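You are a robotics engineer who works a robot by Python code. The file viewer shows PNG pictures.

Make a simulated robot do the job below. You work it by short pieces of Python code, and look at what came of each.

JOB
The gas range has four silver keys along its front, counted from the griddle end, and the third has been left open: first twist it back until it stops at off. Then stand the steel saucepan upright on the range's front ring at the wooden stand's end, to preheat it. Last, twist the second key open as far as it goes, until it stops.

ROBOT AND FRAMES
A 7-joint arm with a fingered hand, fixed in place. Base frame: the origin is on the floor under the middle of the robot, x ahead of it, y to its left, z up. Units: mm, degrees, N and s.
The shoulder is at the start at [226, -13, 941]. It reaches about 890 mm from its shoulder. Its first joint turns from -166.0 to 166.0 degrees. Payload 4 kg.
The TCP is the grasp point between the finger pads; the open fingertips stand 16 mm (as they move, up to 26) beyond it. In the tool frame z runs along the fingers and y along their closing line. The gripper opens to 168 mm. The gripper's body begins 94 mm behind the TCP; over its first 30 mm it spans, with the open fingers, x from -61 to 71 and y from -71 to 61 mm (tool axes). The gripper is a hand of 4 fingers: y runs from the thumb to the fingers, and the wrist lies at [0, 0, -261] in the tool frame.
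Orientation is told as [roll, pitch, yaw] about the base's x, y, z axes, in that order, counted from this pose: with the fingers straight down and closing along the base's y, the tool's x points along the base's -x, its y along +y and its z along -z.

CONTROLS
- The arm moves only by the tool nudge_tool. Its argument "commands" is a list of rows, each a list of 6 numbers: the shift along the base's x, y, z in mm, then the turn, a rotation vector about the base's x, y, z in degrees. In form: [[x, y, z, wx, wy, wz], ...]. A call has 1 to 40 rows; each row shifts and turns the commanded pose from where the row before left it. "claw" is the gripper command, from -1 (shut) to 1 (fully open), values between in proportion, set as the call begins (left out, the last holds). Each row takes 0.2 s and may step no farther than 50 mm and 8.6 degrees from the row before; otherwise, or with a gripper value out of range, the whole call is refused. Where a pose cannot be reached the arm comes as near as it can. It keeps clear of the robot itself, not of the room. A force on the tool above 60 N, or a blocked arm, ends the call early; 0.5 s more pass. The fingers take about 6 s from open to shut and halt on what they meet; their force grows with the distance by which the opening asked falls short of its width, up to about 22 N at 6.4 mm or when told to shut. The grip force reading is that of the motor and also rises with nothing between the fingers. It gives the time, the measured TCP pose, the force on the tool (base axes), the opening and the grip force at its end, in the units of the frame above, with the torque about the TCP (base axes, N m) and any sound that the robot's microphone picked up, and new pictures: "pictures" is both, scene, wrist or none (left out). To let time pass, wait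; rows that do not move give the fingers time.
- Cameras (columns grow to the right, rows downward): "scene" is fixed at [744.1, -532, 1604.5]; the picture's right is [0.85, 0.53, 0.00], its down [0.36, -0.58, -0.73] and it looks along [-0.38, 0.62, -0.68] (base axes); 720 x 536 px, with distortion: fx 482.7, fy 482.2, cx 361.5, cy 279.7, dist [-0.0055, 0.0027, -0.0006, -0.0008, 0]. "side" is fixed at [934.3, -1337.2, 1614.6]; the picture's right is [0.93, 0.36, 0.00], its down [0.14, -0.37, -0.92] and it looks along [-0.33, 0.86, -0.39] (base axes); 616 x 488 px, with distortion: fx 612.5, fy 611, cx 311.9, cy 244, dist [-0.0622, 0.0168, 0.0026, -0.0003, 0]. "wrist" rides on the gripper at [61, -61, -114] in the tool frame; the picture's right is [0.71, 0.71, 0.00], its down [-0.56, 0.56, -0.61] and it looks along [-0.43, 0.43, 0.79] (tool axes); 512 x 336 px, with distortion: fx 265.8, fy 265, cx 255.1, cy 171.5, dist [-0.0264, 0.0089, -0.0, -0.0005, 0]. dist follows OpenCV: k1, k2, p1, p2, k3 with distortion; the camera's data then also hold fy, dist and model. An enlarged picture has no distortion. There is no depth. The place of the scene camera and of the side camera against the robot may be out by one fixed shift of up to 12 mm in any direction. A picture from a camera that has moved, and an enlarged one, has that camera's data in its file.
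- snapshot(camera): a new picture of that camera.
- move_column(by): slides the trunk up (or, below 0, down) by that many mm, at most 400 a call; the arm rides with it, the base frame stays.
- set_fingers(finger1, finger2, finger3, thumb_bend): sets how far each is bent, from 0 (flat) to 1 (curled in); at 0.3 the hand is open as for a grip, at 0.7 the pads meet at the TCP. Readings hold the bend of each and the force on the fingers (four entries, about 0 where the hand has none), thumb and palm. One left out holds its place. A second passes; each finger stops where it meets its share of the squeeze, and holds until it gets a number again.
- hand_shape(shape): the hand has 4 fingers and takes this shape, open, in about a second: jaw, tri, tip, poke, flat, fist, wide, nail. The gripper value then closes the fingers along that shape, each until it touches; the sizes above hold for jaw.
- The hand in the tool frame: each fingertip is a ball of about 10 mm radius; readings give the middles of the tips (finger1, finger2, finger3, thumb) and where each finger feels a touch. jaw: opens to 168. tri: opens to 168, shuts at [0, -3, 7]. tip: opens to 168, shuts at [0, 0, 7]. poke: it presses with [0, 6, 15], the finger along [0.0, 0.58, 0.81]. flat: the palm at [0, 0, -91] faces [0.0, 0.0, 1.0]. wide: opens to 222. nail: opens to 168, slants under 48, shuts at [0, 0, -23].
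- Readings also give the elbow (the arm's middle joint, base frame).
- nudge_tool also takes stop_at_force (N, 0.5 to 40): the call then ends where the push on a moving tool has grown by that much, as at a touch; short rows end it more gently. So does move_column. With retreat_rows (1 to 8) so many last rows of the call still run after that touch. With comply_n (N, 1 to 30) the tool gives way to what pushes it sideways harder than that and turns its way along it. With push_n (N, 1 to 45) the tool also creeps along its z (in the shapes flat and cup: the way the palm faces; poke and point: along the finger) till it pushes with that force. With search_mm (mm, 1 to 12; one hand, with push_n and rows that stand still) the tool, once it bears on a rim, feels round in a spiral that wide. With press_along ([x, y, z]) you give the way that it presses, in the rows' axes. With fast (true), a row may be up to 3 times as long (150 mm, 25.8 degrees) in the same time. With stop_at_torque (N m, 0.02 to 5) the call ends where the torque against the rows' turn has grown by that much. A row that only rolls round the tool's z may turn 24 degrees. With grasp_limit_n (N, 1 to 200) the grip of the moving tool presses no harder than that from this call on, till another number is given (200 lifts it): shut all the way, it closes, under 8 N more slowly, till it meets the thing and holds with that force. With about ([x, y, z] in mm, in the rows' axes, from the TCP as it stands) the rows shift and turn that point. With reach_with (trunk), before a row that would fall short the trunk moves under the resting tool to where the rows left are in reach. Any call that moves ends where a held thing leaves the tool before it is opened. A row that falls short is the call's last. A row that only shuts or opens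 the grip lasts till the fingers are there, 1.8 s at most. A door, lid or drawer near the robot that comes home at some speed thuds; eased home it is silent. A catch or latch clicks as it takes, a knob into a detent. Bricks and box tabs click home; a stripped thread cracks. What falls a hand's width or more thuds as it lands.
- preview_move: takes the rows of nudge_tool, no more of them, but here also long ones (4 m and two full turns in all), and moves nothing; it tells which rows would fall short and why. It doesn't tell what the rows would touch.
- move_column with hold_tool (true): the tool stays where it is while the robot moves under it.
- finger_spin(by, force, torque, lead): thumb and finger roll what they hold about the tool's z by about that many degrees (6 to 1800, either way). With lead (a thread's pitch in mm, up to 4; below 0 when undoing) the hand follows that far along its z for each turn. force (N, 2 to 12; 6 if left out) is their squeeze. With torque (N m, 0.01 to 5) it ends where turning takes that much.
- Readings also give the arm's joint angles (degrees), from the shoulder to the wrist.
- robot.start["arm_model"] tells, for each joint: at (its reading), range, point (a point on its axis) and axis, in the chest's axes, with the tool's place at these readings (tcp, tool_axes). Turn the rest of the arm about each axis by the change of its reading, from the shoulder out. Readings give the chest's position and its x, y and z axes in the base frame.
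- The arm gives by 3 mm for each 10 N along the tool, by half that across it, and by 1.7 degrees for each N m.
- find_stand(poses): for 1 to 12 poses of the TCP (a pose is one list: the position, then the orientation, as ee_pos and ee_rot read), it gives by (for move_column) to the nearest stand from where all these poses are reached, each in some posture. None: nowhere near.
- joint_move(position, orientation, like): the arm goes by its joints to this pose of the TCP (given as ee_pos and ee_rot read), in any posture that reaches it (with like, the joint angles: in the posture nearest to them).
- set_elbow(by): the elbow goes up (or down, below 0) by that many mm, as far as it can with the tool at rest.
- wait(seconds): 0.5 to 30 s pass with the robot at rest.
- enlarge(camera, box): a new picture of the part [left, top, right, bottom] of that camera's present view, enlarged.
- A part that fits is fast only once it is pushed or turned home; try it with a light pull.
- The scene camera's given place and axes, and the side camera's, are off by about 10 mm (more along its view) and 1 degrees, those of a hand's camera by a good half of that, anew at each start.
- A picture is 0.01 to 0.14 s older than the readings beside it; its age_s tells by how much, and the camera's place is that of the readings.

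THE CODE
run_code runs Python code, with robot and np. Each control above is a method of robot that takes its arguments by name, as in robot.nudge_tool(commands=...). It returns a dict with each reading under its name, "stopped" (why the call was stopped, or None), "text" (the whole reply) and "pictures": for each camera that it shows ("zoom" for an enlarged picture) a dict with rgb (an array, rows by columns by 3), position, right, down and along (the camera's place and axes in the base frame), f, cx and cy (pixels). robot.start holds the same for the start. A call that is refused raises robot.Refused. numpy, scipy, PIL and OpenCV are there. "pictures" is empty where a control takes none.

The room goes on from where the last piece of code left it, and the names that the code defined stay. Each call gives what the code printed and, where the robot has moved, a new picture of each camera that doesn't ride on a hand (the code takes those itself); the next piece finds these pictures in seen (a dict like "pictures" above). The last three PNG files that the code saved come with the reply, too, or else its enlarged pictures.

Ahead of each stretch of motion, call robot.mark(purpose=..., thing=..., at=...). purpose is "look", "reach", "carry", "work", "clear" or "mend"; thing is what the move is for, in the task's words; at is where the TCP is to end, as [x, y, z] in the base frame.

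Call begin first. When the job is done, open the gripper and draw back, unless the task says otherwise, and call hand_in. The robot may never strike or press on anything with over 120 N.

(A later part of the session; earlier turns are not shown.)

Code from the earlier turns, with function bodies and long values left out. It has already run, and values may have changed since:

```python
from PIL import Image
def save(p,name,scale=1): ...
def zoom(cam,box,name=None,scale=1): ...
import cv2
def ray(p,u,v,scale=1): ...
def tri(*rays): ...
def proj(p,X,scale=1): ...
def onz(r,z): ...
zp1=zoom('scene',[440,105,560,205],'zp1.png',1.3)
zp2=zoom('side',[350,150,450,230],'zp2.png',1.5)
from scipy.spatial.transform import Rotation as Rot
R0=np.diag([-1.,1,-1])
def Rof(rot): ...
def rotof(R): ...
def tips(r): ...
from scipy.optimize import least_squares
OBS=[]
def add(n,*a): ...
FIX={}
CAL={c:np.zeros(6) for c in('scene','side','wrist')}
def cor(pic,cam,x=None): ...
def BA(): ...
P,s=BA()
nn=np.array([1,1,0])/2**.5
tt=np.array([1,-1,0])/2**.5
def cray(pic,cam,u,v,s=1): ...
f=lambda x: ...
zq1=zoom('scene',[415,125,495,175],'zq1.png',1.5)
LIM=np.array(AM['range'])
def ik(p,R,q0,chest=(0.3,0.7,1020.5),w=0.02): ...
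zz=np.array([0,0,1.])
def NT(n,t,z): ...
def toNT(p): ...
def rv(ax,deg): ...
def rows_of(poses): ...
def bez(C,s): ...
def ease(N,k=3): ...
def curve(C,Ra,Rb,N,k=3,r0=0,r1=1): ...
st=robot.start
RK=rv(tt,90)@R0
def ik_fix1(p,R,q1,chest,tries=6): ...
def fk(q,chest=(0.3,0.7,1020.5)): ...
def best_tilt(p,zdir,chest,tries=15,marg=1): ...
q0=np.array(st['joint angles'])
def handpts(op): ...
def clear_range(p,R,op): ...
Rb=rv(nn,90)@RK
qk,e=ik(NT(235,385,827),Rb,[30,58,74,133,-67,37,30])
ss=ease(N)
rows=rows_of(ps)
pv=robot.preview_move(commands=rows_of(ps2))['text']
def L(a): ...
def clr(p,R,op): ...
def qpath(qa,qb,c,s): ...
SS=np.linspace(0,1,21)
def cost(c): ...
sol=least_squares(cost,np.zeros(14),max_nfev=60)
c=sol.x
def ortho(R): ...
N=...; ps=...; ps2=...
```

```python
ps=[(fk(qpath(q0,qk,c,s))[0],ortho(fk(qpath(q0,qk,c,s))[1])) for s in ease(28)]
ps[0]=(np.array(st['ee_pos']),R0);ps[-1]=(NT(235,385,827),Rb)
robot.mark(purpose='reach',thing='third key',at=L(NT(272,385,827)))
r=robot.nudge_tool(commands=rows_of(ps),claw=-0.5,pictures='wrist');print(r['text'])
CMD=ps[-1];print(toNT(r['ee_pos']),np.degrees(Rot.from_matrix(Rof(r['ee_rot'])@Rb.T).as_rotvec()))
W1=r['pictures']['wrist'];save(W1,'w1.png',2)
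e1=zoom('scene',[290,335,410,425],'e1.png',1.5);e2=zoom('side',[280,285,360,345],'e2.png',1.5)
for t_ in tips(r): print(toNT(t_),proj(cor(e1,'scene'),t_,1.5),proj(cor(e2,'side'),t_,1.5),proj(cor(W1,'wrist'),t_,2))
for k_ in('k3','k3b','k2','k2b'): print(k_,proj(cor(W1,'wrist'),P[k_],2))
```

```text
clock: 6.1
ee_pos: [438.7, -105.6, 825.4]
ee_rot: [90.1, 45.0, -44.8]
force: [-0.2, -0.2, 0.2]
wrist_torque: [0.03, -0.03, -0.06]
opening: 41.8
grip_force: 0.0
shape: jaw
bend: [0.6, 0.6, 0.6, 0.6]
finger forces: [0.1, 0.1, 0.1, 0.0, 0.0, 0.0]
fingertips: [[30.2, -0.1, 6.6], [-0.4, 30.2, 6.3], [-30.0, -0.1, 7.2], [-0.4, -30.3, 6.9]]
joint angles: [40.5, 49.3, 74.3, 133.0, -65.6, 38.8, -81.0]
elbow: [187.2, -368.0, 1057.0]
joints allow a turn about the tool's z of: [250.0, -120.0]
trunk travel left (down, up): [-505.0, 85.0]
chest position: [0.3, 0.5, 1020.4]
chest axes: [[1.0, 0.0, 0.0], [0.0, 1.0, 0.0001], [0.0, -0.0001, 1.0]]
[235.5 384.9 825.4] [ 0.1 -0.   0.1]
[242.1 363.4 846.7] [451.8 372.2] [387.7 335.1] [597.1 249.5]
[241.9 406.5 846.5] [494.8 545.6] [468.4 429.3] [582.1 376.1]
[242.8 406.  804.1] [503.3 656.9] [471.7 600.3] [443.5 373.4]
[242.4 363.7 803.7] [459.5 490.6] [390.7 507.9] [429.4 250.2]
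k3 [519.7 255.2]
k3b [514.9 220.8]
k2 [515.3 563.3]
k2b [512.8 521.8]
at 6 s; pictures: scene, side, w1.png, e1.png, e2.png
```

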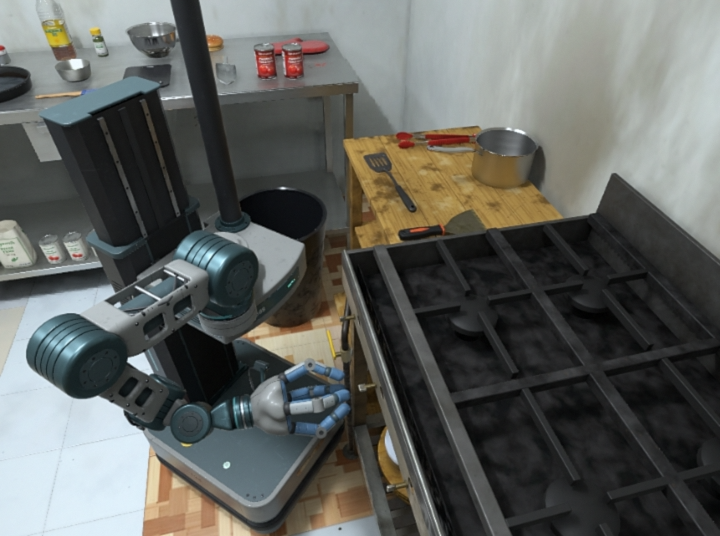

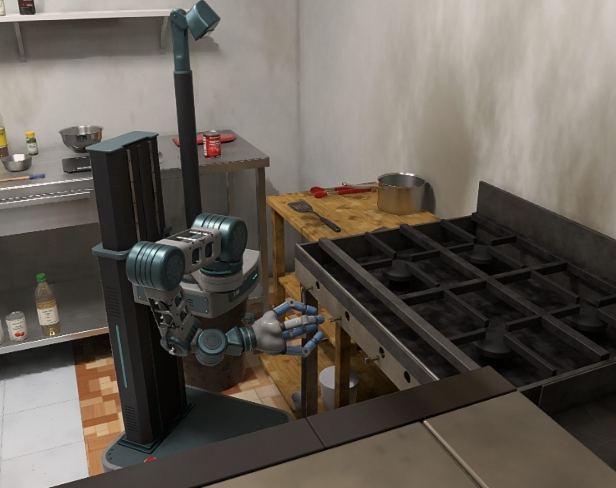

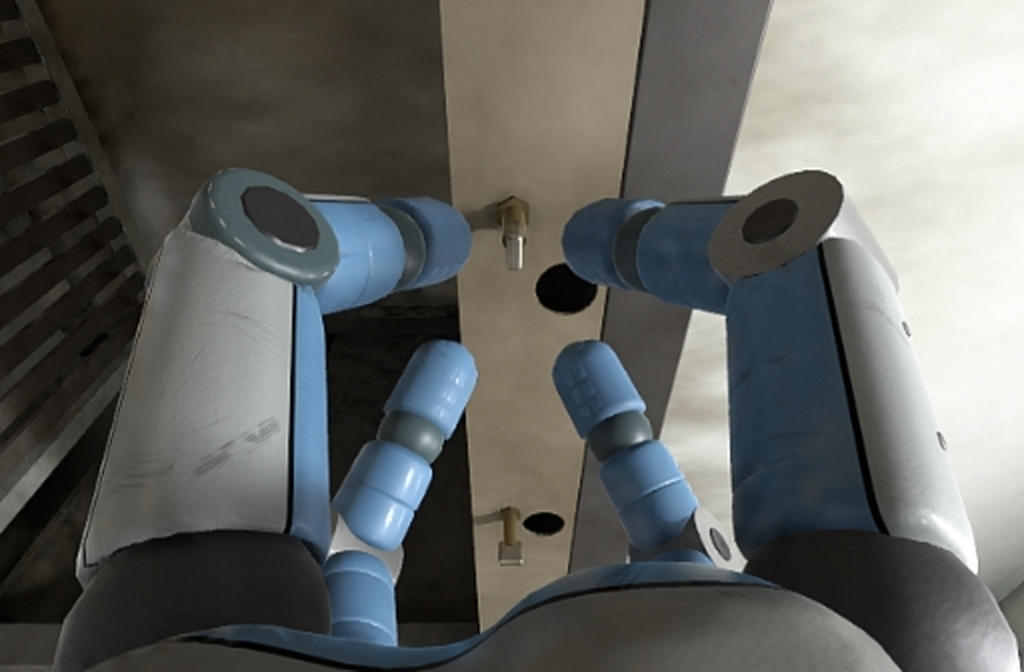

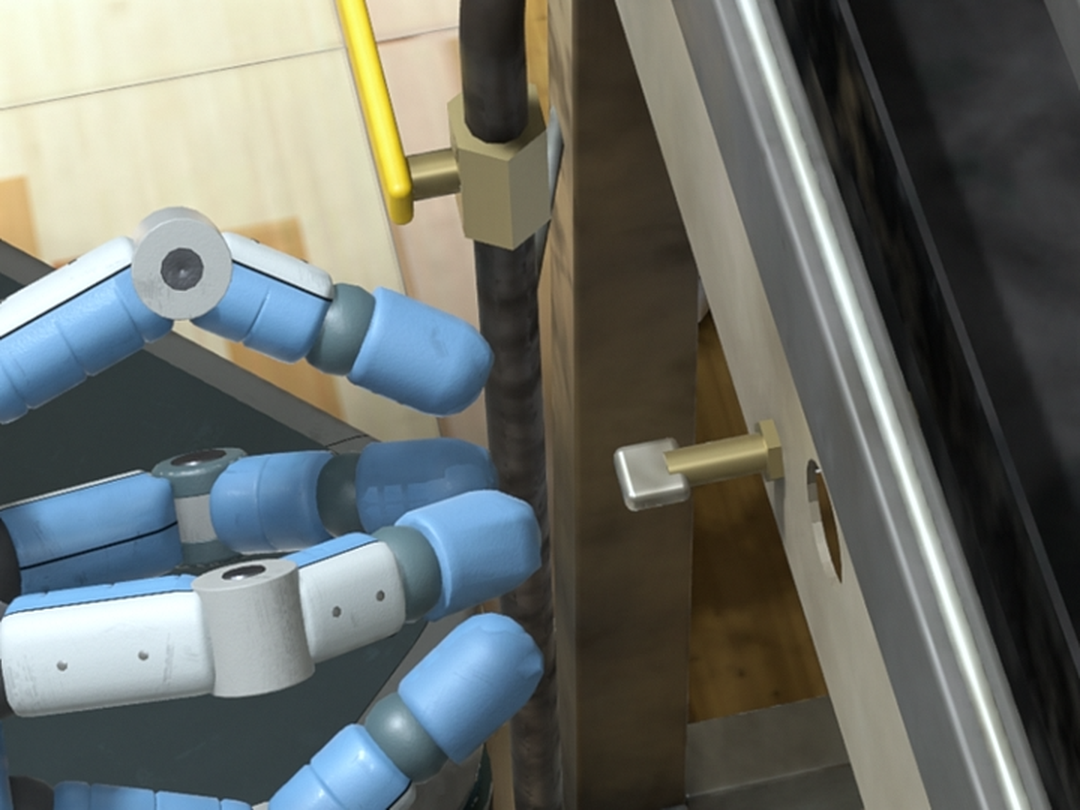

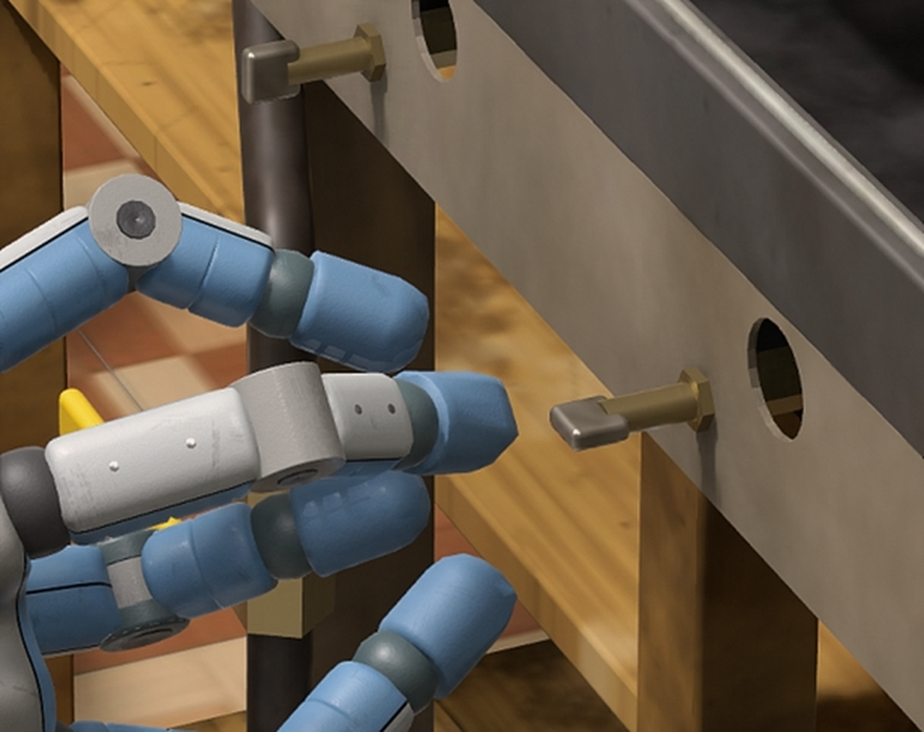

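```python
ew=zoom('wrist',[215,75,305,205],'ew.png',2)
add('k3',('wrist',W1,(514,252),2),('scene',e1,(652,474),1.5),('side',e2,(588,424),1.5))
add('k3b',('wrist',W1,(514,212),2),('scene',e1,(771,451),1.5),('side',e2,(698,400),1.5))
add('k2',('wrist',W1,(511,552),2));add('k2b',('wrist',W1,(510,514),2))
T=tips(r)
for i,(a,b,c_) in enumerate([((447,368),(385,328),(603,244)),((494,540),(472,422),(585,372)),((498,660),(472,598),(446,372)),((452,482),(387,510),(433,243))]):
    FIX['tipb%d'%i]=T[i]; add('tipb%d'%i,('scene',e1,a,1.5),('side',e2,b,1.5),('wrist',W1,c_,2))
P,s=BA()
for c_ in CAL: print(c_,np.round(CAL[c_],2).tolist())
for n in ('k3','k3b','k2','k2b','k4','fiB','fiF','fiG','fiS','hroot'): print(n,toNT(P[n]),tri(*[ray(cor(o[2],o[1]),o[3],o[4],o[5]) for o in OBS if o[0]==n])[1])
for n in FIX: print(n,toNT(tri(*[ray(cor(o[2],o[1]),o[3],o[4],o[5]) for o in OBS if o[0]==n])[0]-FIX[n]))
for uv in [(613,449),(674,437),(692,488),(629,502)]: print(toNT(onz(cray(e1,'scene',*uv,1.5),P['k3'][2]+2)))
zq2=zoom('side',[325,172,395,215],'zq2.png',1.5)
```

```text
scene [0.1, -2.49, 11.39, -0.15, 0.43, -0.02]
side [-6.93, 5.25, 16.94, 0.06, -0.61, -0.04]
wrist [-3.63, 1.07, -3.17, -0.02, 0.77, 0.14]
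k3 [281.2 384.7 826.3] [0.2, 0.8, 0.4, 1.4, 0.5, 0.1]
k3b [307.9 384.  825.7] [0.3, 0.2, 0.1, 0.7, 0.4, 0.1]
k2 [282.  578.8 826. ] [0.4, 1.0, 0.5, 1.6]
k2b [308.5 578.8 825.4] [0.1, 0.6, 0.8, 0.8]
k4 [281.4 203.8 825.2] [0.5, 0.4, 0.6]
fiB [559.5 298.9 919.4] [0.7, 0.6, 0.3]
fiF [497.3 299.6 918.7] [0.5, 0.5, 0.6]
fiG [528.7 330.2 918.7] [0.6, 0.6, 0.2]
fiS [529.2 268.2 917.8] [1.3, 0.7, 0.6]
hroot [ 789.9 -245.7  911.1] [0.2, 0.2]
tip0 [-1.8  1.6  0.9]
tip1 [0.2 0.5 0.5]
tip2 [ 0.9 -0.   0.8]
tip3 [-0.5  0.9  0. ]
tipb0 [ 0.6 -0.3  0.8]
tipb1 [1.5 0.4 0.9]
tipb2 [0.6 1.1 0.1]
tipb3 [ 0.5 -1.1 -0.4]
[274.7 377.7 828.3]
[288.  377.8 828.3]
[288.6 390.9 828.3]
[275.  391.2 828.3]
at 6 s; pictures: ew.png, zq2.png
```

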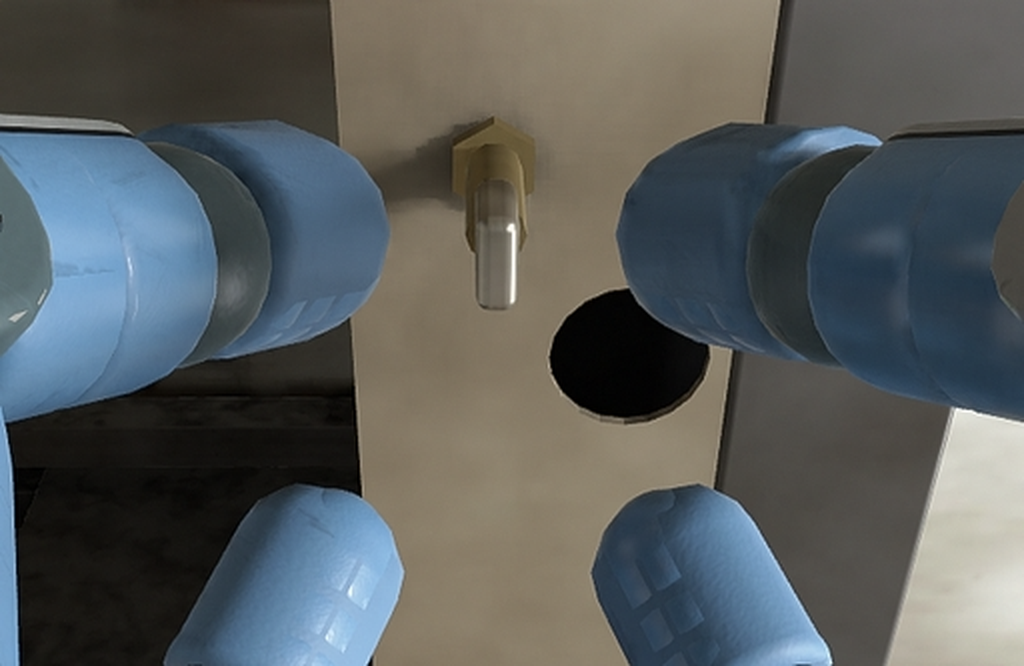

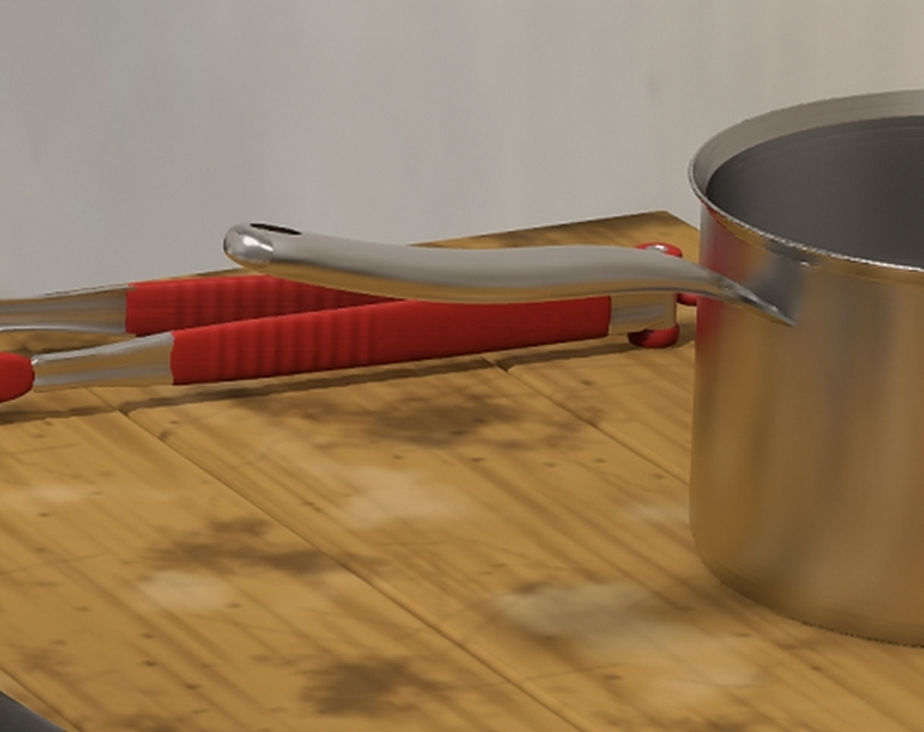

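```python
def go(ps,**kw):
    global CMD,r
    r=robot.nudge_tool(commands=rows_of(ps),**kw);CMD=ps[-1]
    print(r['text']);print('NT',toNT(r['ee_pos']));return r
def pose(r): return np.array(r['ee_pos'],float),Rof(r['ee_rot'])
a,b=pose(r)
go(curve([a,NT(274.5,384.5,825.8)],b,Rb,5,k=2),claw=-0.7)
r=robot.nudge_tool(commands=[[0]*6],claw=-1,pictures='wrist');print(r['text']);print(toNT(tips(r)),toNT(tips(r).mean(0)))
ew=zoom('wrist',[205,110,305,215],'ew.png',2);e1=zoom('scene',[320,355,400,415],'e1.png',1.2)
```

```text
clock: 7.6
ee_pos: [467.1, -75.9, 825.5]
ee_rot: [90.1, 45.0, -44.8]
force: [-0.1, 0.3, 0.4]
wrist_torque: [-0.02, 0.0, 0.02]
opening: 24.4
grip_force: 0.0
shape: jaw
bend: [0.65, 0.65, 0.64, 0.64]
finger forces: [0.0, 0.0, 0.0, 0.1, 0.0, 0.0]
fingertips: [[20.8, -0.4, 6.2], [-0.2, 21.0, 6.0], [-22.0, 0.0, 7.4], [0.5, -21.2, 5.9]]
joint angles: [35.1, 48.9, 75.5, 134.5, -68.0, 33.1, -81.6]
elbow: [223.7, -356.3, 1052.3]
joints allow a turn about the tool's z of: [250.0, -110.0]
trunk travel left (down, up): [-505.0, 85.0]
chest position: [0.3, 0.5, 1020.4]
chest axes: [[1.0, -0.0001, 0.0], [0.0001, 1.0, 0.0001], [0.0, -0.0001, 1.0]]
NT [276.6 384.  825.5]
clock: 9.0
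ee_pos: [468.3, -75.7, 826.4]
ee_rot: [90.1, 45.0, -44.8]
force: [1.1, 1.7, -0.3]
mean force: [0.51, 0.53, 0.1]
wrist_torque: [0.0, -0.01, 0.02]
opening: 9.8
grip_force: 22.3
shape: jaw
bend: [0.69, 0.69, 0.69, 0.67]
finger forces: [20.3, 20.9, 20.2, 0.0, 21.7, 0.1]
fingertips: [[11.8, 0.5, 6.4], [-0.6, 12.8, 5.9], [-13.6, 0.1, 6.1], [-0.1, -12.7, 5.5]]
touch: [[5.8, -3.0, 6.5], [-3.3, 6.4, 5.9], [-6.8, 2.6, 6.3], [2.9, -7.5, 5.9]]
joint angles: [35.0, 48.9, 75.6, 134.5, -68.0, 33.0, -81.6]
elbow: [223.6, -359.3, 1050.4]
joints allow a turn about the tool's z of: [250.0, -110.0]
trunk travel left (down, up): [-505.0, 85.0]
chest position: [0.5, 0.7, 1020.4]
chest axes: [[1.0, 0.0003, -0.0001], [-0.0003, 1.0, -0.0001], [0.0001, 0.0001, 1.0]]
[[284.  376.7 835.1]
 [283.5 394.1 835. ]
 [283.7 394.3 816.9]
 [283.1 375.7 817.4]] [283.6 385.2 826.1]
at 9 s; pictures: scene, side, ew.png, e1.png
```

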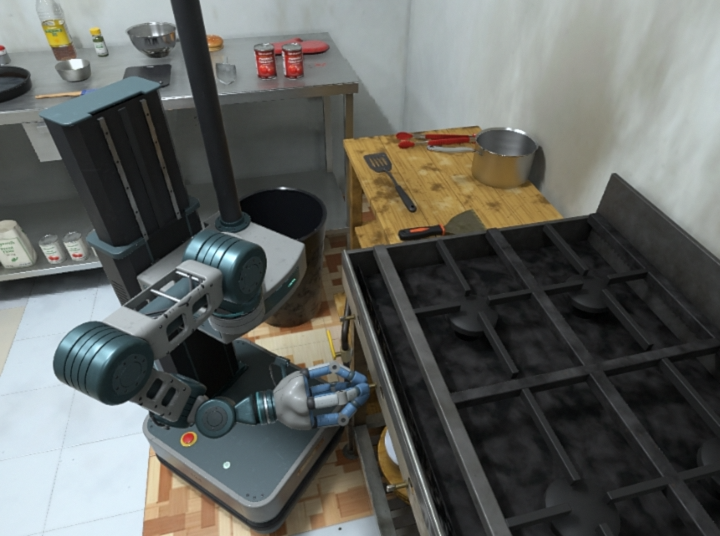

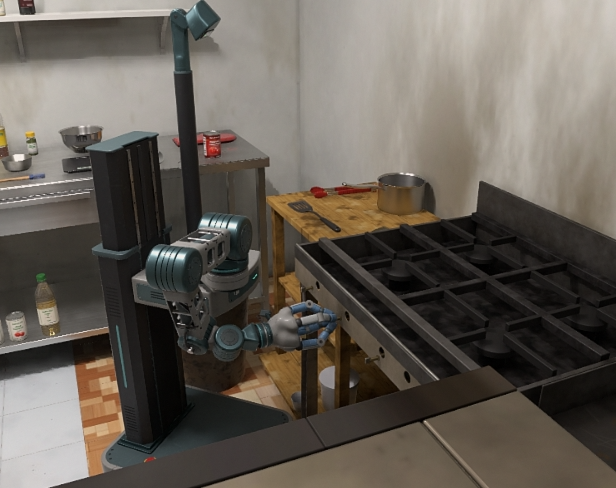

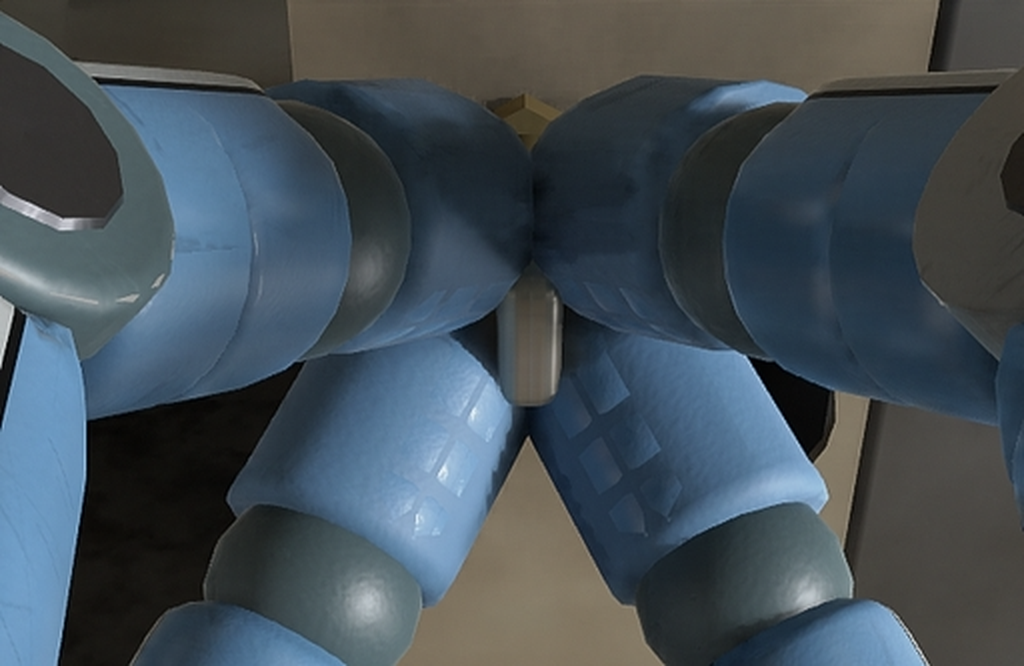

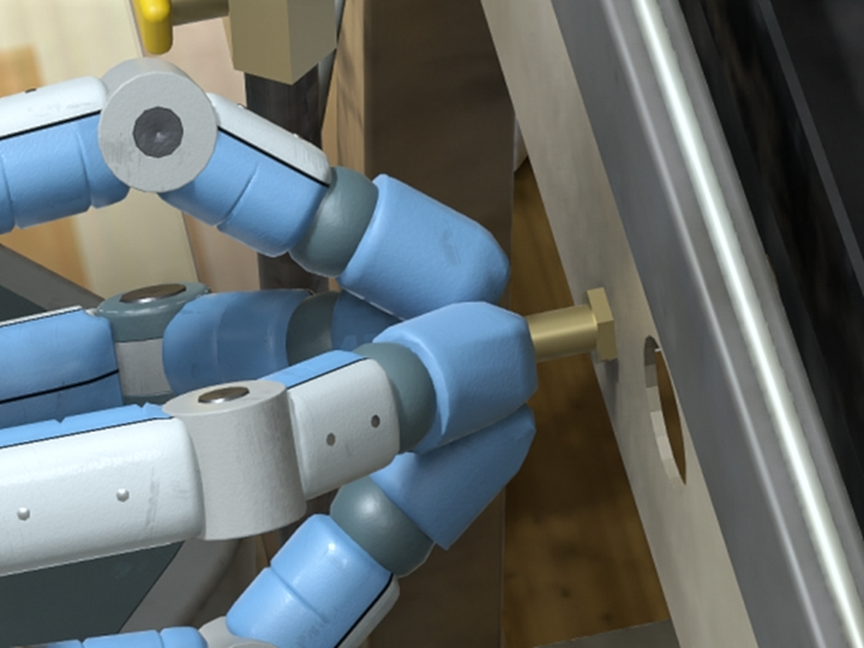

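```python
robot.mark(purpose='work',thing='third key',at=L(r['ee_pos']))
Rg=Rof(r['ee_rot'])
steps=[2,3,4,6,8,8,8,8,8,8,8,6,5,4,3,2,2,2,2];print(sum(steps))
r=robot.nudge_tool(commands=[[0,0,0]+[float(x) for x in nn*d] for d in steps],stop_at_torque=0.2,pictures='wrist');print(r['text'])
print('turned',toNT(np.degrees(Rot.from_matrix(Rof(r['ee_rot'])@Rg.T).as_rotvec())),toNT(r['ee_pos']))
ew=zoom('wrist',[205,110,305,215],'ew.png',2);e1=zoom('scene',[320,355,400,415],'e1.png',1.2)
```

```text
97
clock: 13.2
ee_pos: [468.7, -76.6, 826.7]
ee_rot: [-89.8, 38.1, 135.1]
force: [5.1, 3.1, 3.9]
wrist_torque: [-0.06, -0.07, -0.05]
opening: 10.2
grip_force: 22.3
shape: jaw
bend: [0.69, 0.69, 0.69, 0.67]
finger forces: [16.9, 25.1, 16.5, 0.0, 25.6, 0.0]
fingertips: [[10.8, -0.7, 6.3], [-0.6, 12.8, 5.9], [-12.3, -0.2, 6.2], [-0.6, -13.2, 6.2]]
touch: [[6.7, -4.2, 5.8], [-1.7, 7.7, 5.5], [-7.0, 3.2, 5.6], [2.0, -7.4, 6.1]]
joint angles: [39.1, 42.2, 76.1, 135.5, -68.8, 30.1, 14.5]
elbow: [231.2, -365.3, 1048.8]
joints allow a turn about the tool's z of: [150.0, -190.0]
trunk travel left (down, up): [-505.0, 85.0]
chest position: [0.5, 0.7, 1020.4]
chest axes: [[1.0, 0.0, -0.0002], [0.0, 1.0, -0.0001], [0.0002, 0.0001, 1.0]]
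turned [96.9 -0.3 -0.2] [277.3 385.6 826.7]
at 13 s; pictures: scene, side, ew.png, e1.png
```

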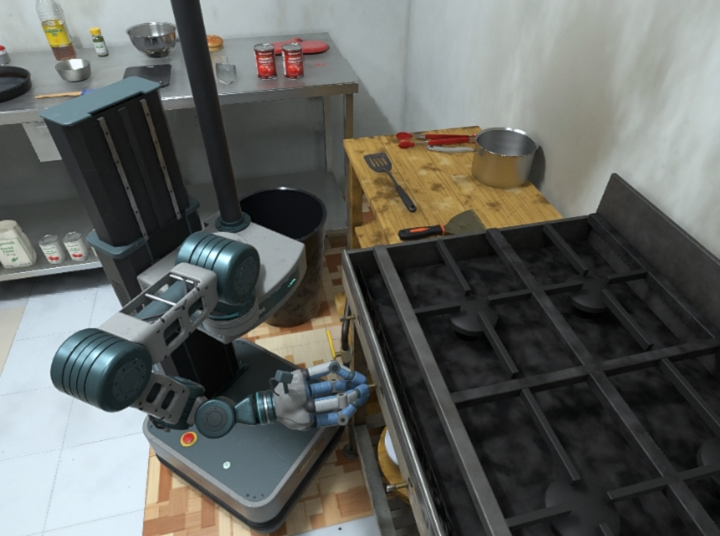

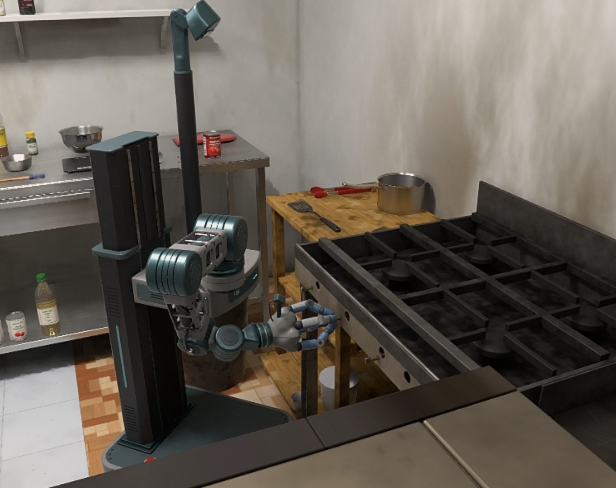

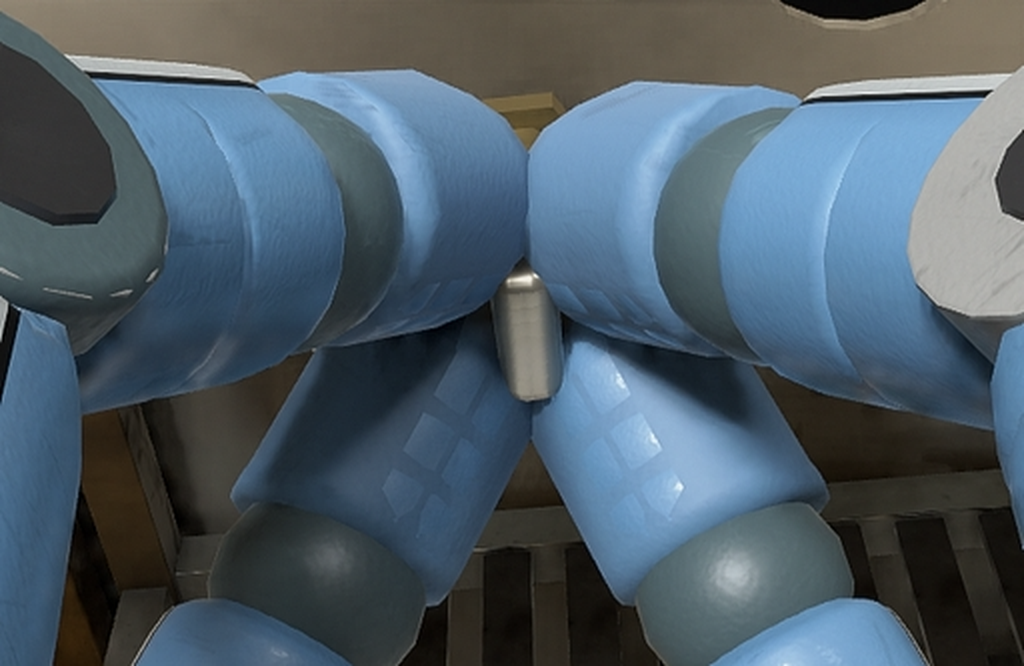

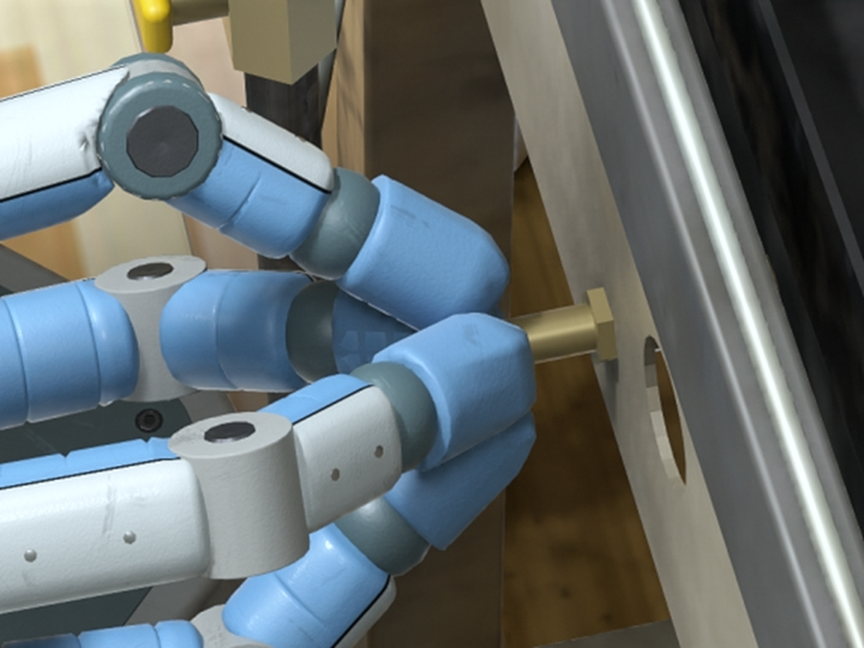

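```python
def onn(r_,n): o,d=r_; return o+d*(n-o@nn)/(d@nn)
for uv in [(520,280),(533,398),(780,2),(484,98),(552,92)]: print(toNT(onn(cray(ew,'wrist',*uv,2),276.5)))
ek=zoom('wrist',[240,145,272,180],'ek.png',2)
from PIL import ImageDraw
def rectify(pic,cam,n,t0,z0,half=15,ppm=24,name='rect.png'):
    g=np.arange(-half*ppm,half*ppm)/ppm;q=cor(pic,cam)
    X=n*nn+(t0+g)[None,:,None]*tt+(z0-g)[:,None,None]*zz
    uv=proj(q,X.reshape(-1,3)).reshape(2,len(g),len(g)).astype(np.float32)
    im=Image.fromarray(cv2.remap(pic['rgb'],uv[0],uv[1],cv2.INTER_CUBIC));d=ImageDraw.Draw(im)
    for k in range(0,2*half+1,5):
        d.line([(k*ppm,0),(k*ppm,len(g))],fill=(255,255,0));d.line([(0,k*ppm),(len(g),k*ppm)],fill=(255,255,0))
    im.save(name)
rectify(ek,'wrist',276.5,385,826)
```

```text
[276.5 386.9 832.9]
[276.5 386.7 820.2]
[276.5 409.  855.5]
[276.5 386.  850.2]
[276.5 391.3 850.1]
at 13 s; pictures: ek.png, rect.png
```

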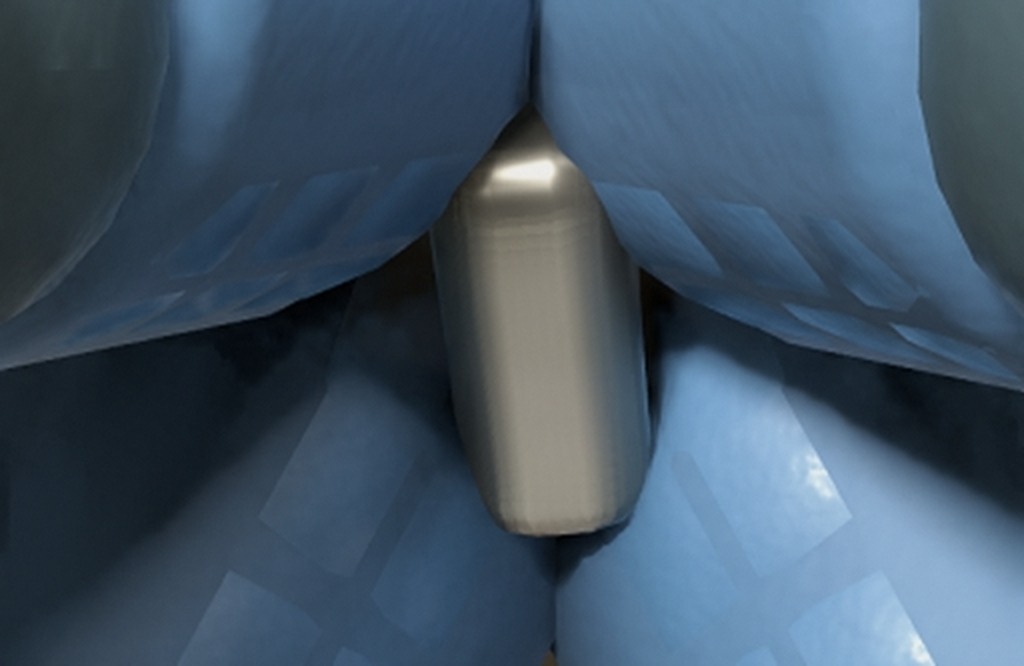

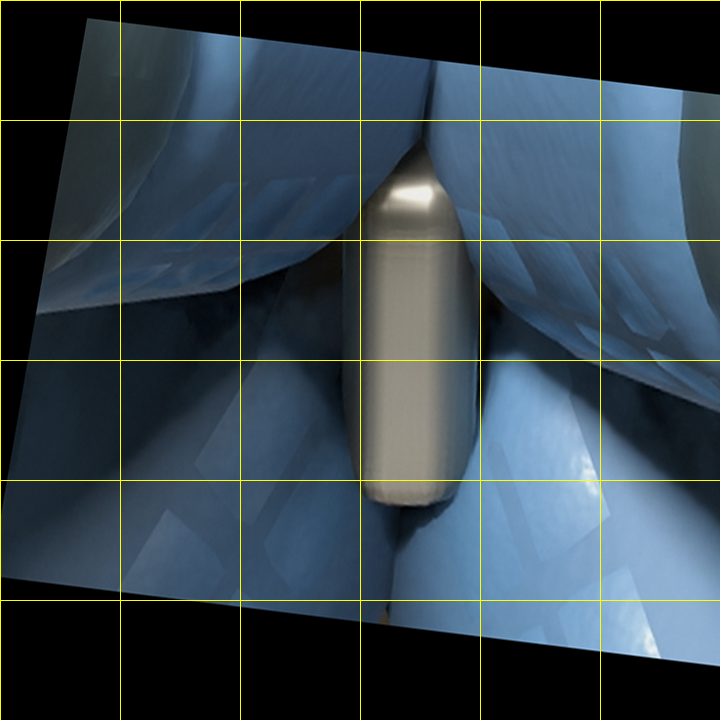

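```python
r1=[cray(zp1,'scene',*q,1.3) for q in [(296,232),(340,177),(470,155),(600,175),(700,225),(737,280),(700,335),(560,363),(430,341),(340,300)]]
r2=[cray(zp2,'side',*q,1.5) for q in [(253,268),(300,229),(470,208),(620,231),(699,282),(640,325),(480,340),(330,320)]]
s=least_squares(lambda x:[np.linalg.norm(onz(r_,x[2])[:2]-x[:2])-x[3] for r_ in r1+r2],[420,780,930,90]);rim=s.x;print('rim',rim)
b1=[cray(zp1,'scene',*q,1.3) for q in [(330,547),(420,581),(500,589),(580,579)]]+[cray(zp2,'side',*q,1.5) for q in [(330,576),(440,595),(520,595),(600,582)]]
s=least_squares(lambda x:[np.linalg.norm(onz(r_,x[0])[:2]-rim[:2])-x[1] for r_ in b1],[825,80]);print('base',s.x)
hole,e=tri(cray(zq1,'scene',226,358,1.5),cray(zq2,'side',275,229,1.5));print('hole',hole,e)
end,e=tri(cray(zq1,'scene',185,376,1.5),cray(zq2,'side',243,245,1.5));print('end',end,e)
hd=np.r_[(hole+end)[:2]/2-rim[:2],0];hd/=np.linalg.norm(hd);hl=np.cross(zz,hd);PC=np.r_[rim[:2],0];print('az',np.degrees(np.arctan2(hd[1],hd[0])))
def onpl(r_,p0,nv): o,d=r_;return o+d*((p0-o)@nv)/(d@nv)
for cam,pic,cols in [('scene',zq1,[(200,344,411),(300,360,437),(400,369,450),(500,372,453),(600,368,447),(700,367,436),(780,385,435),(840,410,450)]),('side',zq2,[(260,223,272),(330,236,286),(400,245,299),(480,249,304),(560,246,300),(640,247,293),(700,266,297),(750,290,310)])]:
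    for u,v1,v2 in cols:
        A,B=[onpl(cray(pic,cam,u,v,1.5),PC,hl) for v in(v1,v2)];M=(A+B)/2;d=cray(pic,cam,u,v1,1.5)[1]
        el=np.arctan2(-d[2],abs(d@hl))
        print(cam,'rho %.0f z %.1f  width seen %.1f at el %.0f'%((M-PC)@hd,M[2],abs((A-B)[2]-0.2*(A-B)@hd)*np.cos(el),np.degrees(el)))
h1=zoom('side',[215,285,345,375],'h1.png',1.7);h2=zoom('scene',[225,340,385,460],'h2.png',1.5)
```

```text
rim [425.5 806.1 935.4  90. ]
base [825.5  82.4]
hole [272.  618.8 958.9] [0.0, 0.0]
end [264.7 615.2 954.6] [0.4, 0.4]
az -129.72618715607086
scene rho 247 z 954.4  width seen 12.9 at el 30
scene rho 223 z 945.8  width seen 14.9 at el 31
scene rho 199 z 939.3  width seen 15.8 at el 31
scene rho 176 z 934.6  width seen 15.9 at el 31
scene rho 152 z 931.8  width seen 15.5 at el 31
scene rho 128 z 929.1  width seen 13.6 at el 31
scene rho 108 z 923.8  width seen 9.9 at el 32
scene rho 92 z 916.5  width seen 7.9 at el 32
side rho 246 z 953.9  width seen 12.7 at el 20
side rho 224 z 946.7  width seen 13.1 at el 20
side rho 202 z 940.2  width seen 14.2 at el 21
side rho 176 z 934.9  width seen 14.5 at el 21
side rho 150 z 931.9  width seen 14.3 at el 21
side rho 124 z 928.7  width seen 12.2 at el 21
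side rho 104 z 922.2  width seen 8.3 at el 21
side rho 87 z 914.3  width seen 5.4 at el 21
at 13 s; pictures: h1.png, h2.png
```

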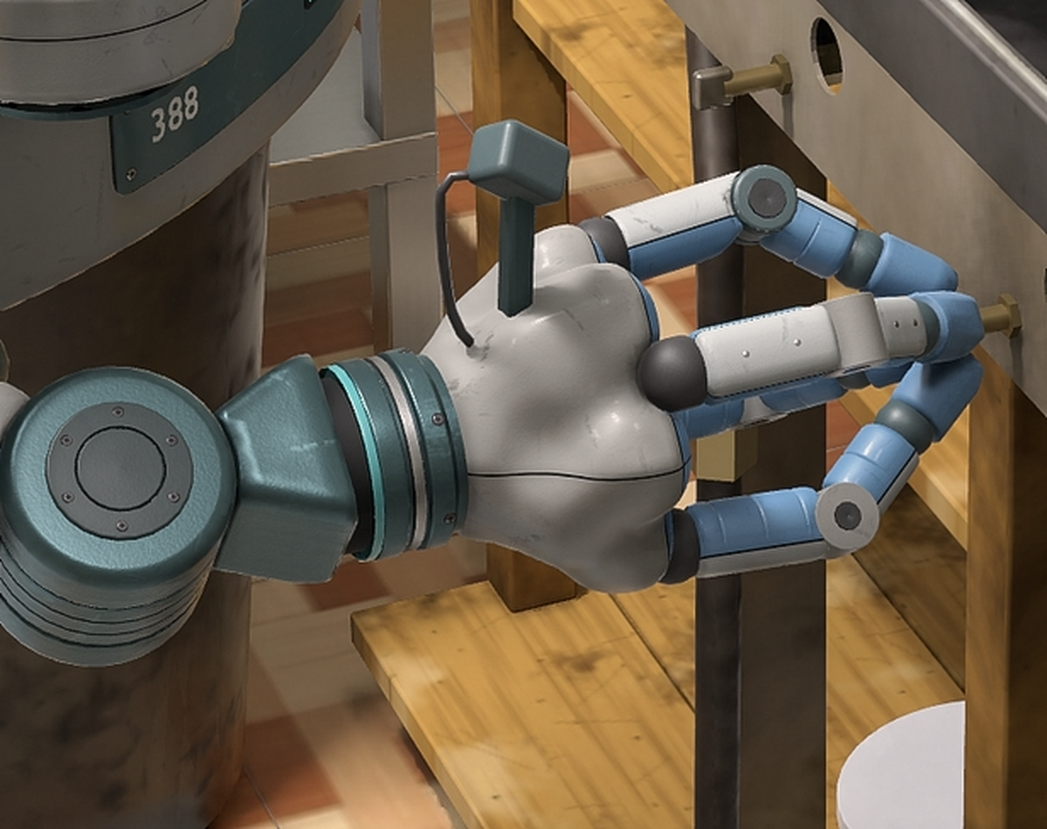

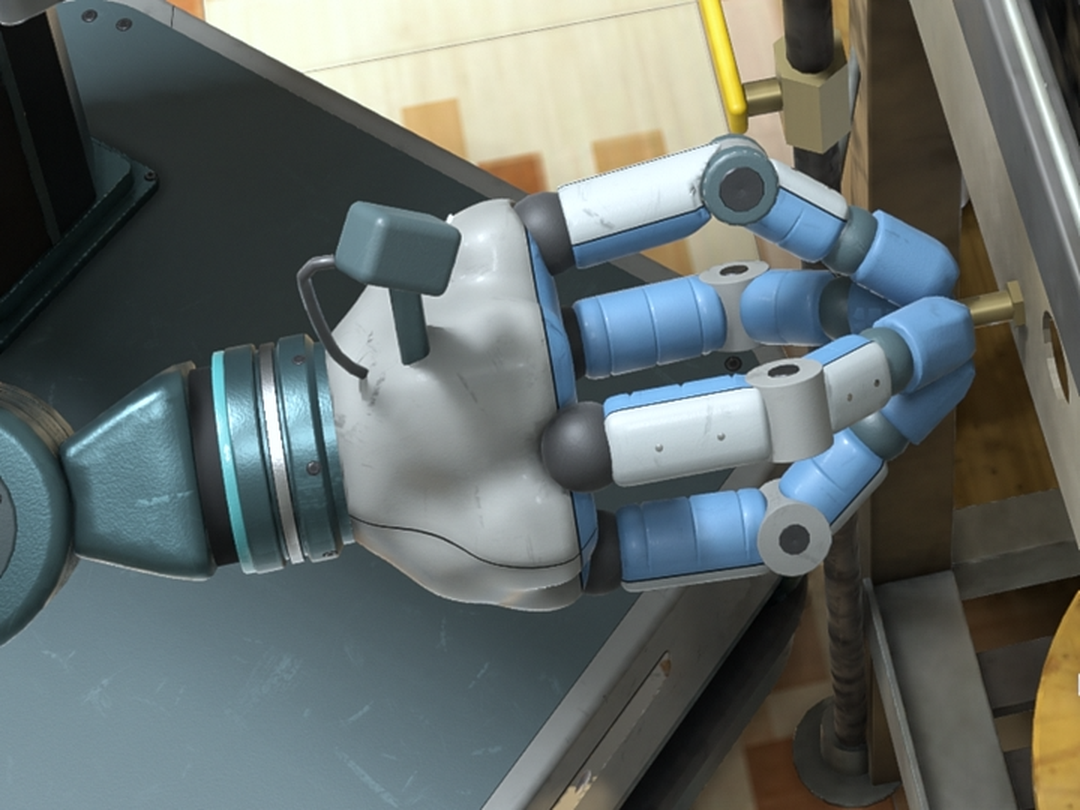

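```python
S1=robot.snapshot(camera='scene')['pictures']['scene'];D1=robot.snapshot(camera='side')['pictures']['side']
print('pole',onz(cray(S1,'scene',232,222),862), tri(cray(S1,'scene',200,85),cray(D1,'side',187,130)))
print('column top',tri(cray(S1,'scene',161,83),cray(D1,'side',158,133)),tri(cray(S1,'scene',66,122),cray(D1,'side',107,151)))
def Rgrip(az,el):
    h=np.array([np.cos(np.radians(az)),np.sin(np.radians(az)),0]);e=np.radians(el)
    z=-h*np.cos(e)-zz*np.sin(e);up=-h*np.sin(e)+zz*np.cos(e);side=np.cross(z,up)
    return np.array([(up+side)/2**.5,(side-up)/2**.5,z]).T
AZ=np.degrees(np.arctan2(hd[1],hd[0]))%360
RG=Rgrip(AZ,44);print(np.linalg.det(RG),RG@[61,-61,0])
G=PC+hd*123+zz*928.3-6*RG[:,2];print(G)
for q1 in(-70,-50,-30,-10):
    q,e=ik(G,RG,[q1,-30,40,70,0,40,-45],w=0.1);print(q,round(e,2),fk(q)[2][3])
RC=NT(528.7,299.3,0)
for az in(180,195,210,230):
    Rp=Rgrip(az,44);Pp=RC+rv(zz,az-AZ)@(G-PC)+zz*93.5
    for q1 in(-30,0,30,60):
        q,e=ik(Pp,Rp,[q1,-30-q1,-30,120,0,40,-45],w=0.1);print(az,q,round(e,2),fk(q)[2][3])
```

```text
pole [-59.2 158.4 862. ] (array([ -45.7,  140.9, 1220.3]), [2.3, 2.3])
column top (array([-128.6,  114.4, 1213.4]), [0.5, 0.5]) (array([-140.6,  -94.8, 1210. ]), [0.1, 0.1])
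1.0 [38.3 46.1 62.1]
[344.2 708.2 932.5]
[-103.3   56.1   69.3    2.   -53.8   73.2 -172. ] 113.57 [ 197.4  351.7 1079.8]
[-103.3   56.    69.3    2.   -53.8   73.2 -172. ] 113.57 [ 197.4  351.7 1079.8]
[-103.2   56.    69.3    2.   -53.8   73.2 -172. ] 113.57 [ 197.5  351.8 1079.8]
[-17.3 -78.8  78.6   2.   53.7  50.1 124.4] 0.66 [ 190.5  312.8 1037. ]
180 [  -9.7   56.5  -84.   143.3  -84.    55.4 -172. ] 66.08 [  48.1  216.  1083.8]
180 [  -9.6   56.4  -84.   143.3  -84.    55.4 -172. ] 66.08 [  48.1  215.7 1083.8]
180 [   5.5 -112.3  -18.   145.    73.1   39.8 -172. ] 37.45 [ 238.9  -60.  1281.2]
180 [   5.9 -112.5  -17.7  144.7   72.9   39.7 -172. ] 37.46 [ 238.4  -60.2 1281.4]
195 [   6.6   31.4  -84.   143.1  -84.    54.5 -172. ] 95.5 [  22.5  139.7 1083.8]
195 [   6.6   31.3  -84.   143.1  -84.    54.5 -172. ] 95.5 [  22.4  139.4 1083.8]
195 [   6.7   31.2  -84.   143.1  -84.    54.5 -172. ] 95.5 [  22.4  139.2 1083.8]
195 [  29.  -131.9  -15.7  147.    64.2   27.8 -172. ] 68.08 [ 213.6 -115.  1282.8]
210 [  16.4   14.9  -84.   142.7  -84.    53.8 -172. ] 148.24 [  -0.2   87.2 1083.8]
210 [  16.4   14.8  -84.   142.7  -84.    53.8 -172. ] 148.24 [  -0.2   87.  1083.8]
210 [  16.5   14.7  -84.   142.7  -84.    53.8 -172. ] 148.24 [  -0.3   86.9 1083.8]
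210 [  16.5   14.7  -84.   142.7  -84.    53.8 -172. ] 148.24 [  -0.4   86.7 1083.8]
230 [ 13.2  25.8 -25.9 140.1 -67.6  38.9 103.1] 0.64 [ 158.2   14.4 1272.3]
230 [ 30.9 -13.7 -25.7 138.3 -51.7  32.3 110.2] 0.5 [ 125.   -60.5 1272.5]
230 [ 46.2 -44.  -19.9 133.  -39.9  27.7 114.4] 0.43 [ 119.9 -116.9 1279.5]
230 [ 64.3 -70.8  -9.6 123.5 -33.1  25.  117. ] 0.42 [ 124.  -149.8 1285.2]
at 13 s; pictures: none, as the robot has not moved
```

```python
PRE=G-RG[:,2]*55+zz*30
for tgt in (G,PRE):
  for q1 in(-70,-50,-30):
    q,e=ik(tgt,RG,[q1,-74-q1,40,70,20,40,130],w=0.1);print(q,round(e,2),fk(q)[2][3])
for az in(180,195,210):
    Rp=Rgrip(az,44);Pp=RC+rv(zz,az-AZ)@(G-PC)+zz*93.5
    for q1 in(-70,-30,0,30):
        q,e=ik(Pp,Rp,[q1,-10-q1,-30,130,0,30,135],w=0.1);print(az,q,round(e,2),fk(q)[2][3])
def plan(qa,qb,clear,T=5.4,margin=40,extra=None,wq=6):
    def cost(c):
        Q=np.array([qpath(qa,qb,c,s) for s in SS]);F=[fk(q) for q in Q]
        dp=np.diff([f[0] for f in F],axis=0).ravel()/20
        dr=np.concatenate([(b[1]-a[1]).ravel()*40 for a,b in zip(F[:-1],F[1:])])/8
        dq=np.diff(Q,axis=0).ravel()/wq
        cl=[max(0,margin-clear(f,s))/3 for f,s in zip(F,SS)]
        lim=(np.maximum(0,LIM[:,0]+6-Q)+np.maximum(0,Q-LIM[:,1]+6)).ravel()
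        return np.r_[dp,dr,dq,cl,lim,extra(Q,F) if extra else []]
    return least_squares(cost,np.zeros(14),max_nfev=60).x
a,b=pose(r);qnow=np.array(r['joint angles'])
qa,e=ik(a-nn*38+zz*4,b,qnow,w=.1);qb,e2_=ik(PRE,RG,[-45,-35,40,70,20,40,130],w=0.1);print(qa,e,qb,e2_)
c=plan(qa,qb,lambda f,s:clr(f[0],f[1],65))
for s in SS[::2]:
    q=qpath(qa,qb,c,s);p_,R_,pts=fk(q);print(q,toNT(p_),np.round(toNT(R_[:,2]),2).tolist(),round(clr(p_,R_,65)))
```

```text
[-72.4  -5.4  29.7  91.9  20.2  15.  149.5] 0.23 [ 144.5  316.5 1230.6]
[-51.5 -34.9  33.8  85.4  26.6  18.8 152.7] 0.2 [ 174.5  306.2 1218.4]
[-35.5 -55.7  41.3  72.9  31.1  24.3 152.1] 0.13 [ 191.2  297.1 1193.8]
[-73.9  -6.5  17.3  96.1  23.1  23.  147.5] 0.24 [ 124.9  270.8 1260.4]
[-52.6 -37.5  22.   89.7  30.9  26.2 150.3] 0.21 [ 160.9  264.1 1250.3]
[-35.5 -59.8  30.5  76.8  36.4  30.8 149.2] 0.14 [ 180.   260.4 1228.4]
180 [-70.2  66.9 -37.5 143.3   2.7  28.2 136. ] 0.07 [ -14.4  149.3 1250.5]
180 [-58.9  41.  -45.  147.   15.2  32.6 139.3] 0.63 [  -6.2   93.6 1231.4]
180 [-57.4  36.  -45.6 147.   18.3  33.5 139.9] 1.93 [  -1.1   81.5 1229.9]
180 [   3.4 -102.5  -21.4  137.6   73.8   42.4  171.3] 0.63 [ 235.7  -70.6 1278. ]
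195 [-68.3 110.3 -28.2 139.2 -44.4  30.6 114.5] 0.6 [  53.2  216.7 1268.8]
195 [-50.  101.2 -41.5 147.  -54.5  36.4 117.3] 1.37 [  74.8  242.3 1240.8]
195 [-20.3 -32.4 -57.3 147.   38.1  46.8 134.6] 20.23 [  94.  -101.7 1192.7]
195 [  27.  -112.2  -27.5  139.6   54.2   33.6  160.1] 0.74 [ 200.6 -163.7 1269.8]
210 [-55.7 114.8 -15.9 132.3 -66.   38.1 100.6] 0.51 [ 134.8  169.6 1282.7]
210 [ 23.2 -61.2 -46.1 147.    6.6  33.5 136.9] 2.75 [  83.5 -165.7 1228.3]
210 [ 24.2 -64.1 -45.6 147.    8.3  32.9 137.4] 1.63 [  87.3 -171.4 1229.9]
210 [ 25.1 -66.5 -45.1 147.    9.6  32.4 137.8] 0.69 [  90.3 -175.8 1231.1]
[ 44.3  42.5  73.6 135.3 -66.5  35.6  15.3] 0.020513595394234092 [-44.6 -48.2  25.4  84.6  33.5  28.1 150.2] 0.18562040540622443
[ 44.3  42.5  73.6 135.3 -66.5  35.6  15.3] [239.3 385.6 830.7] [1.0, 0.0, -0.0] 43
[ 44.9  31.9  39.  130.3 -75.2  48.5  37.9] [200.8 408.5 902.4] [0.92, -0.26, -0.3] 66
[ 41.7  20.8  13.7 127.1 -78.4  56.6  57.6] [221.1 384.5 954.1] [0.69, -0.39, -0.61] 56
[ 35.4   9.6  -3.4 125.  -76.4  60.5  74.6] [268.7 346.5 986.1] [0.48, -0.36, -0.8] 37
[ 26.4  -1.5 -13.3 123.4 -70.   60.9  89.4] [ 333.2  296.5 1007.5] [0.38, -0.29, -0.88] 49
[ 15.6 -12.2 -16.8 121.4 -59.5  58.5 102.3] [ 406.7  230.7 1021.3] [0.37, -0.27, -0.89] 63
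[  3.6 -22.1 -15.  118.6 -45.6  53.9 113.6] [ 482.4  148.3 1026.3] [0.38, -0.28, -0.88] 68
[ -9.1 -31.   -8.9 114.2 -28.8  47.9 123.7] [ 555.2   51.1 1020.3] [0.4, -0.29, -0.87] 61
[-21.8 -38.5   0.5 107.5  -9.6  41.2 132.9] [ 619.6  -55.7 1005.9] [0.45, -0.25, -0.85] 102
[-33.9 -44.4  12.3  97.8  11.3  34.4 141.7] [ 671.  -162.2  994.3] [0.56, -0.17, -0.81] 185
[-44.6 -48.2  25.4  84.6  33.5  28.1 150.2] [ 704.8 -253.8 1000.7] [0.72, -0.07, -0.69] 280
at 13 s; pictures: none, as the robot has not moved
```

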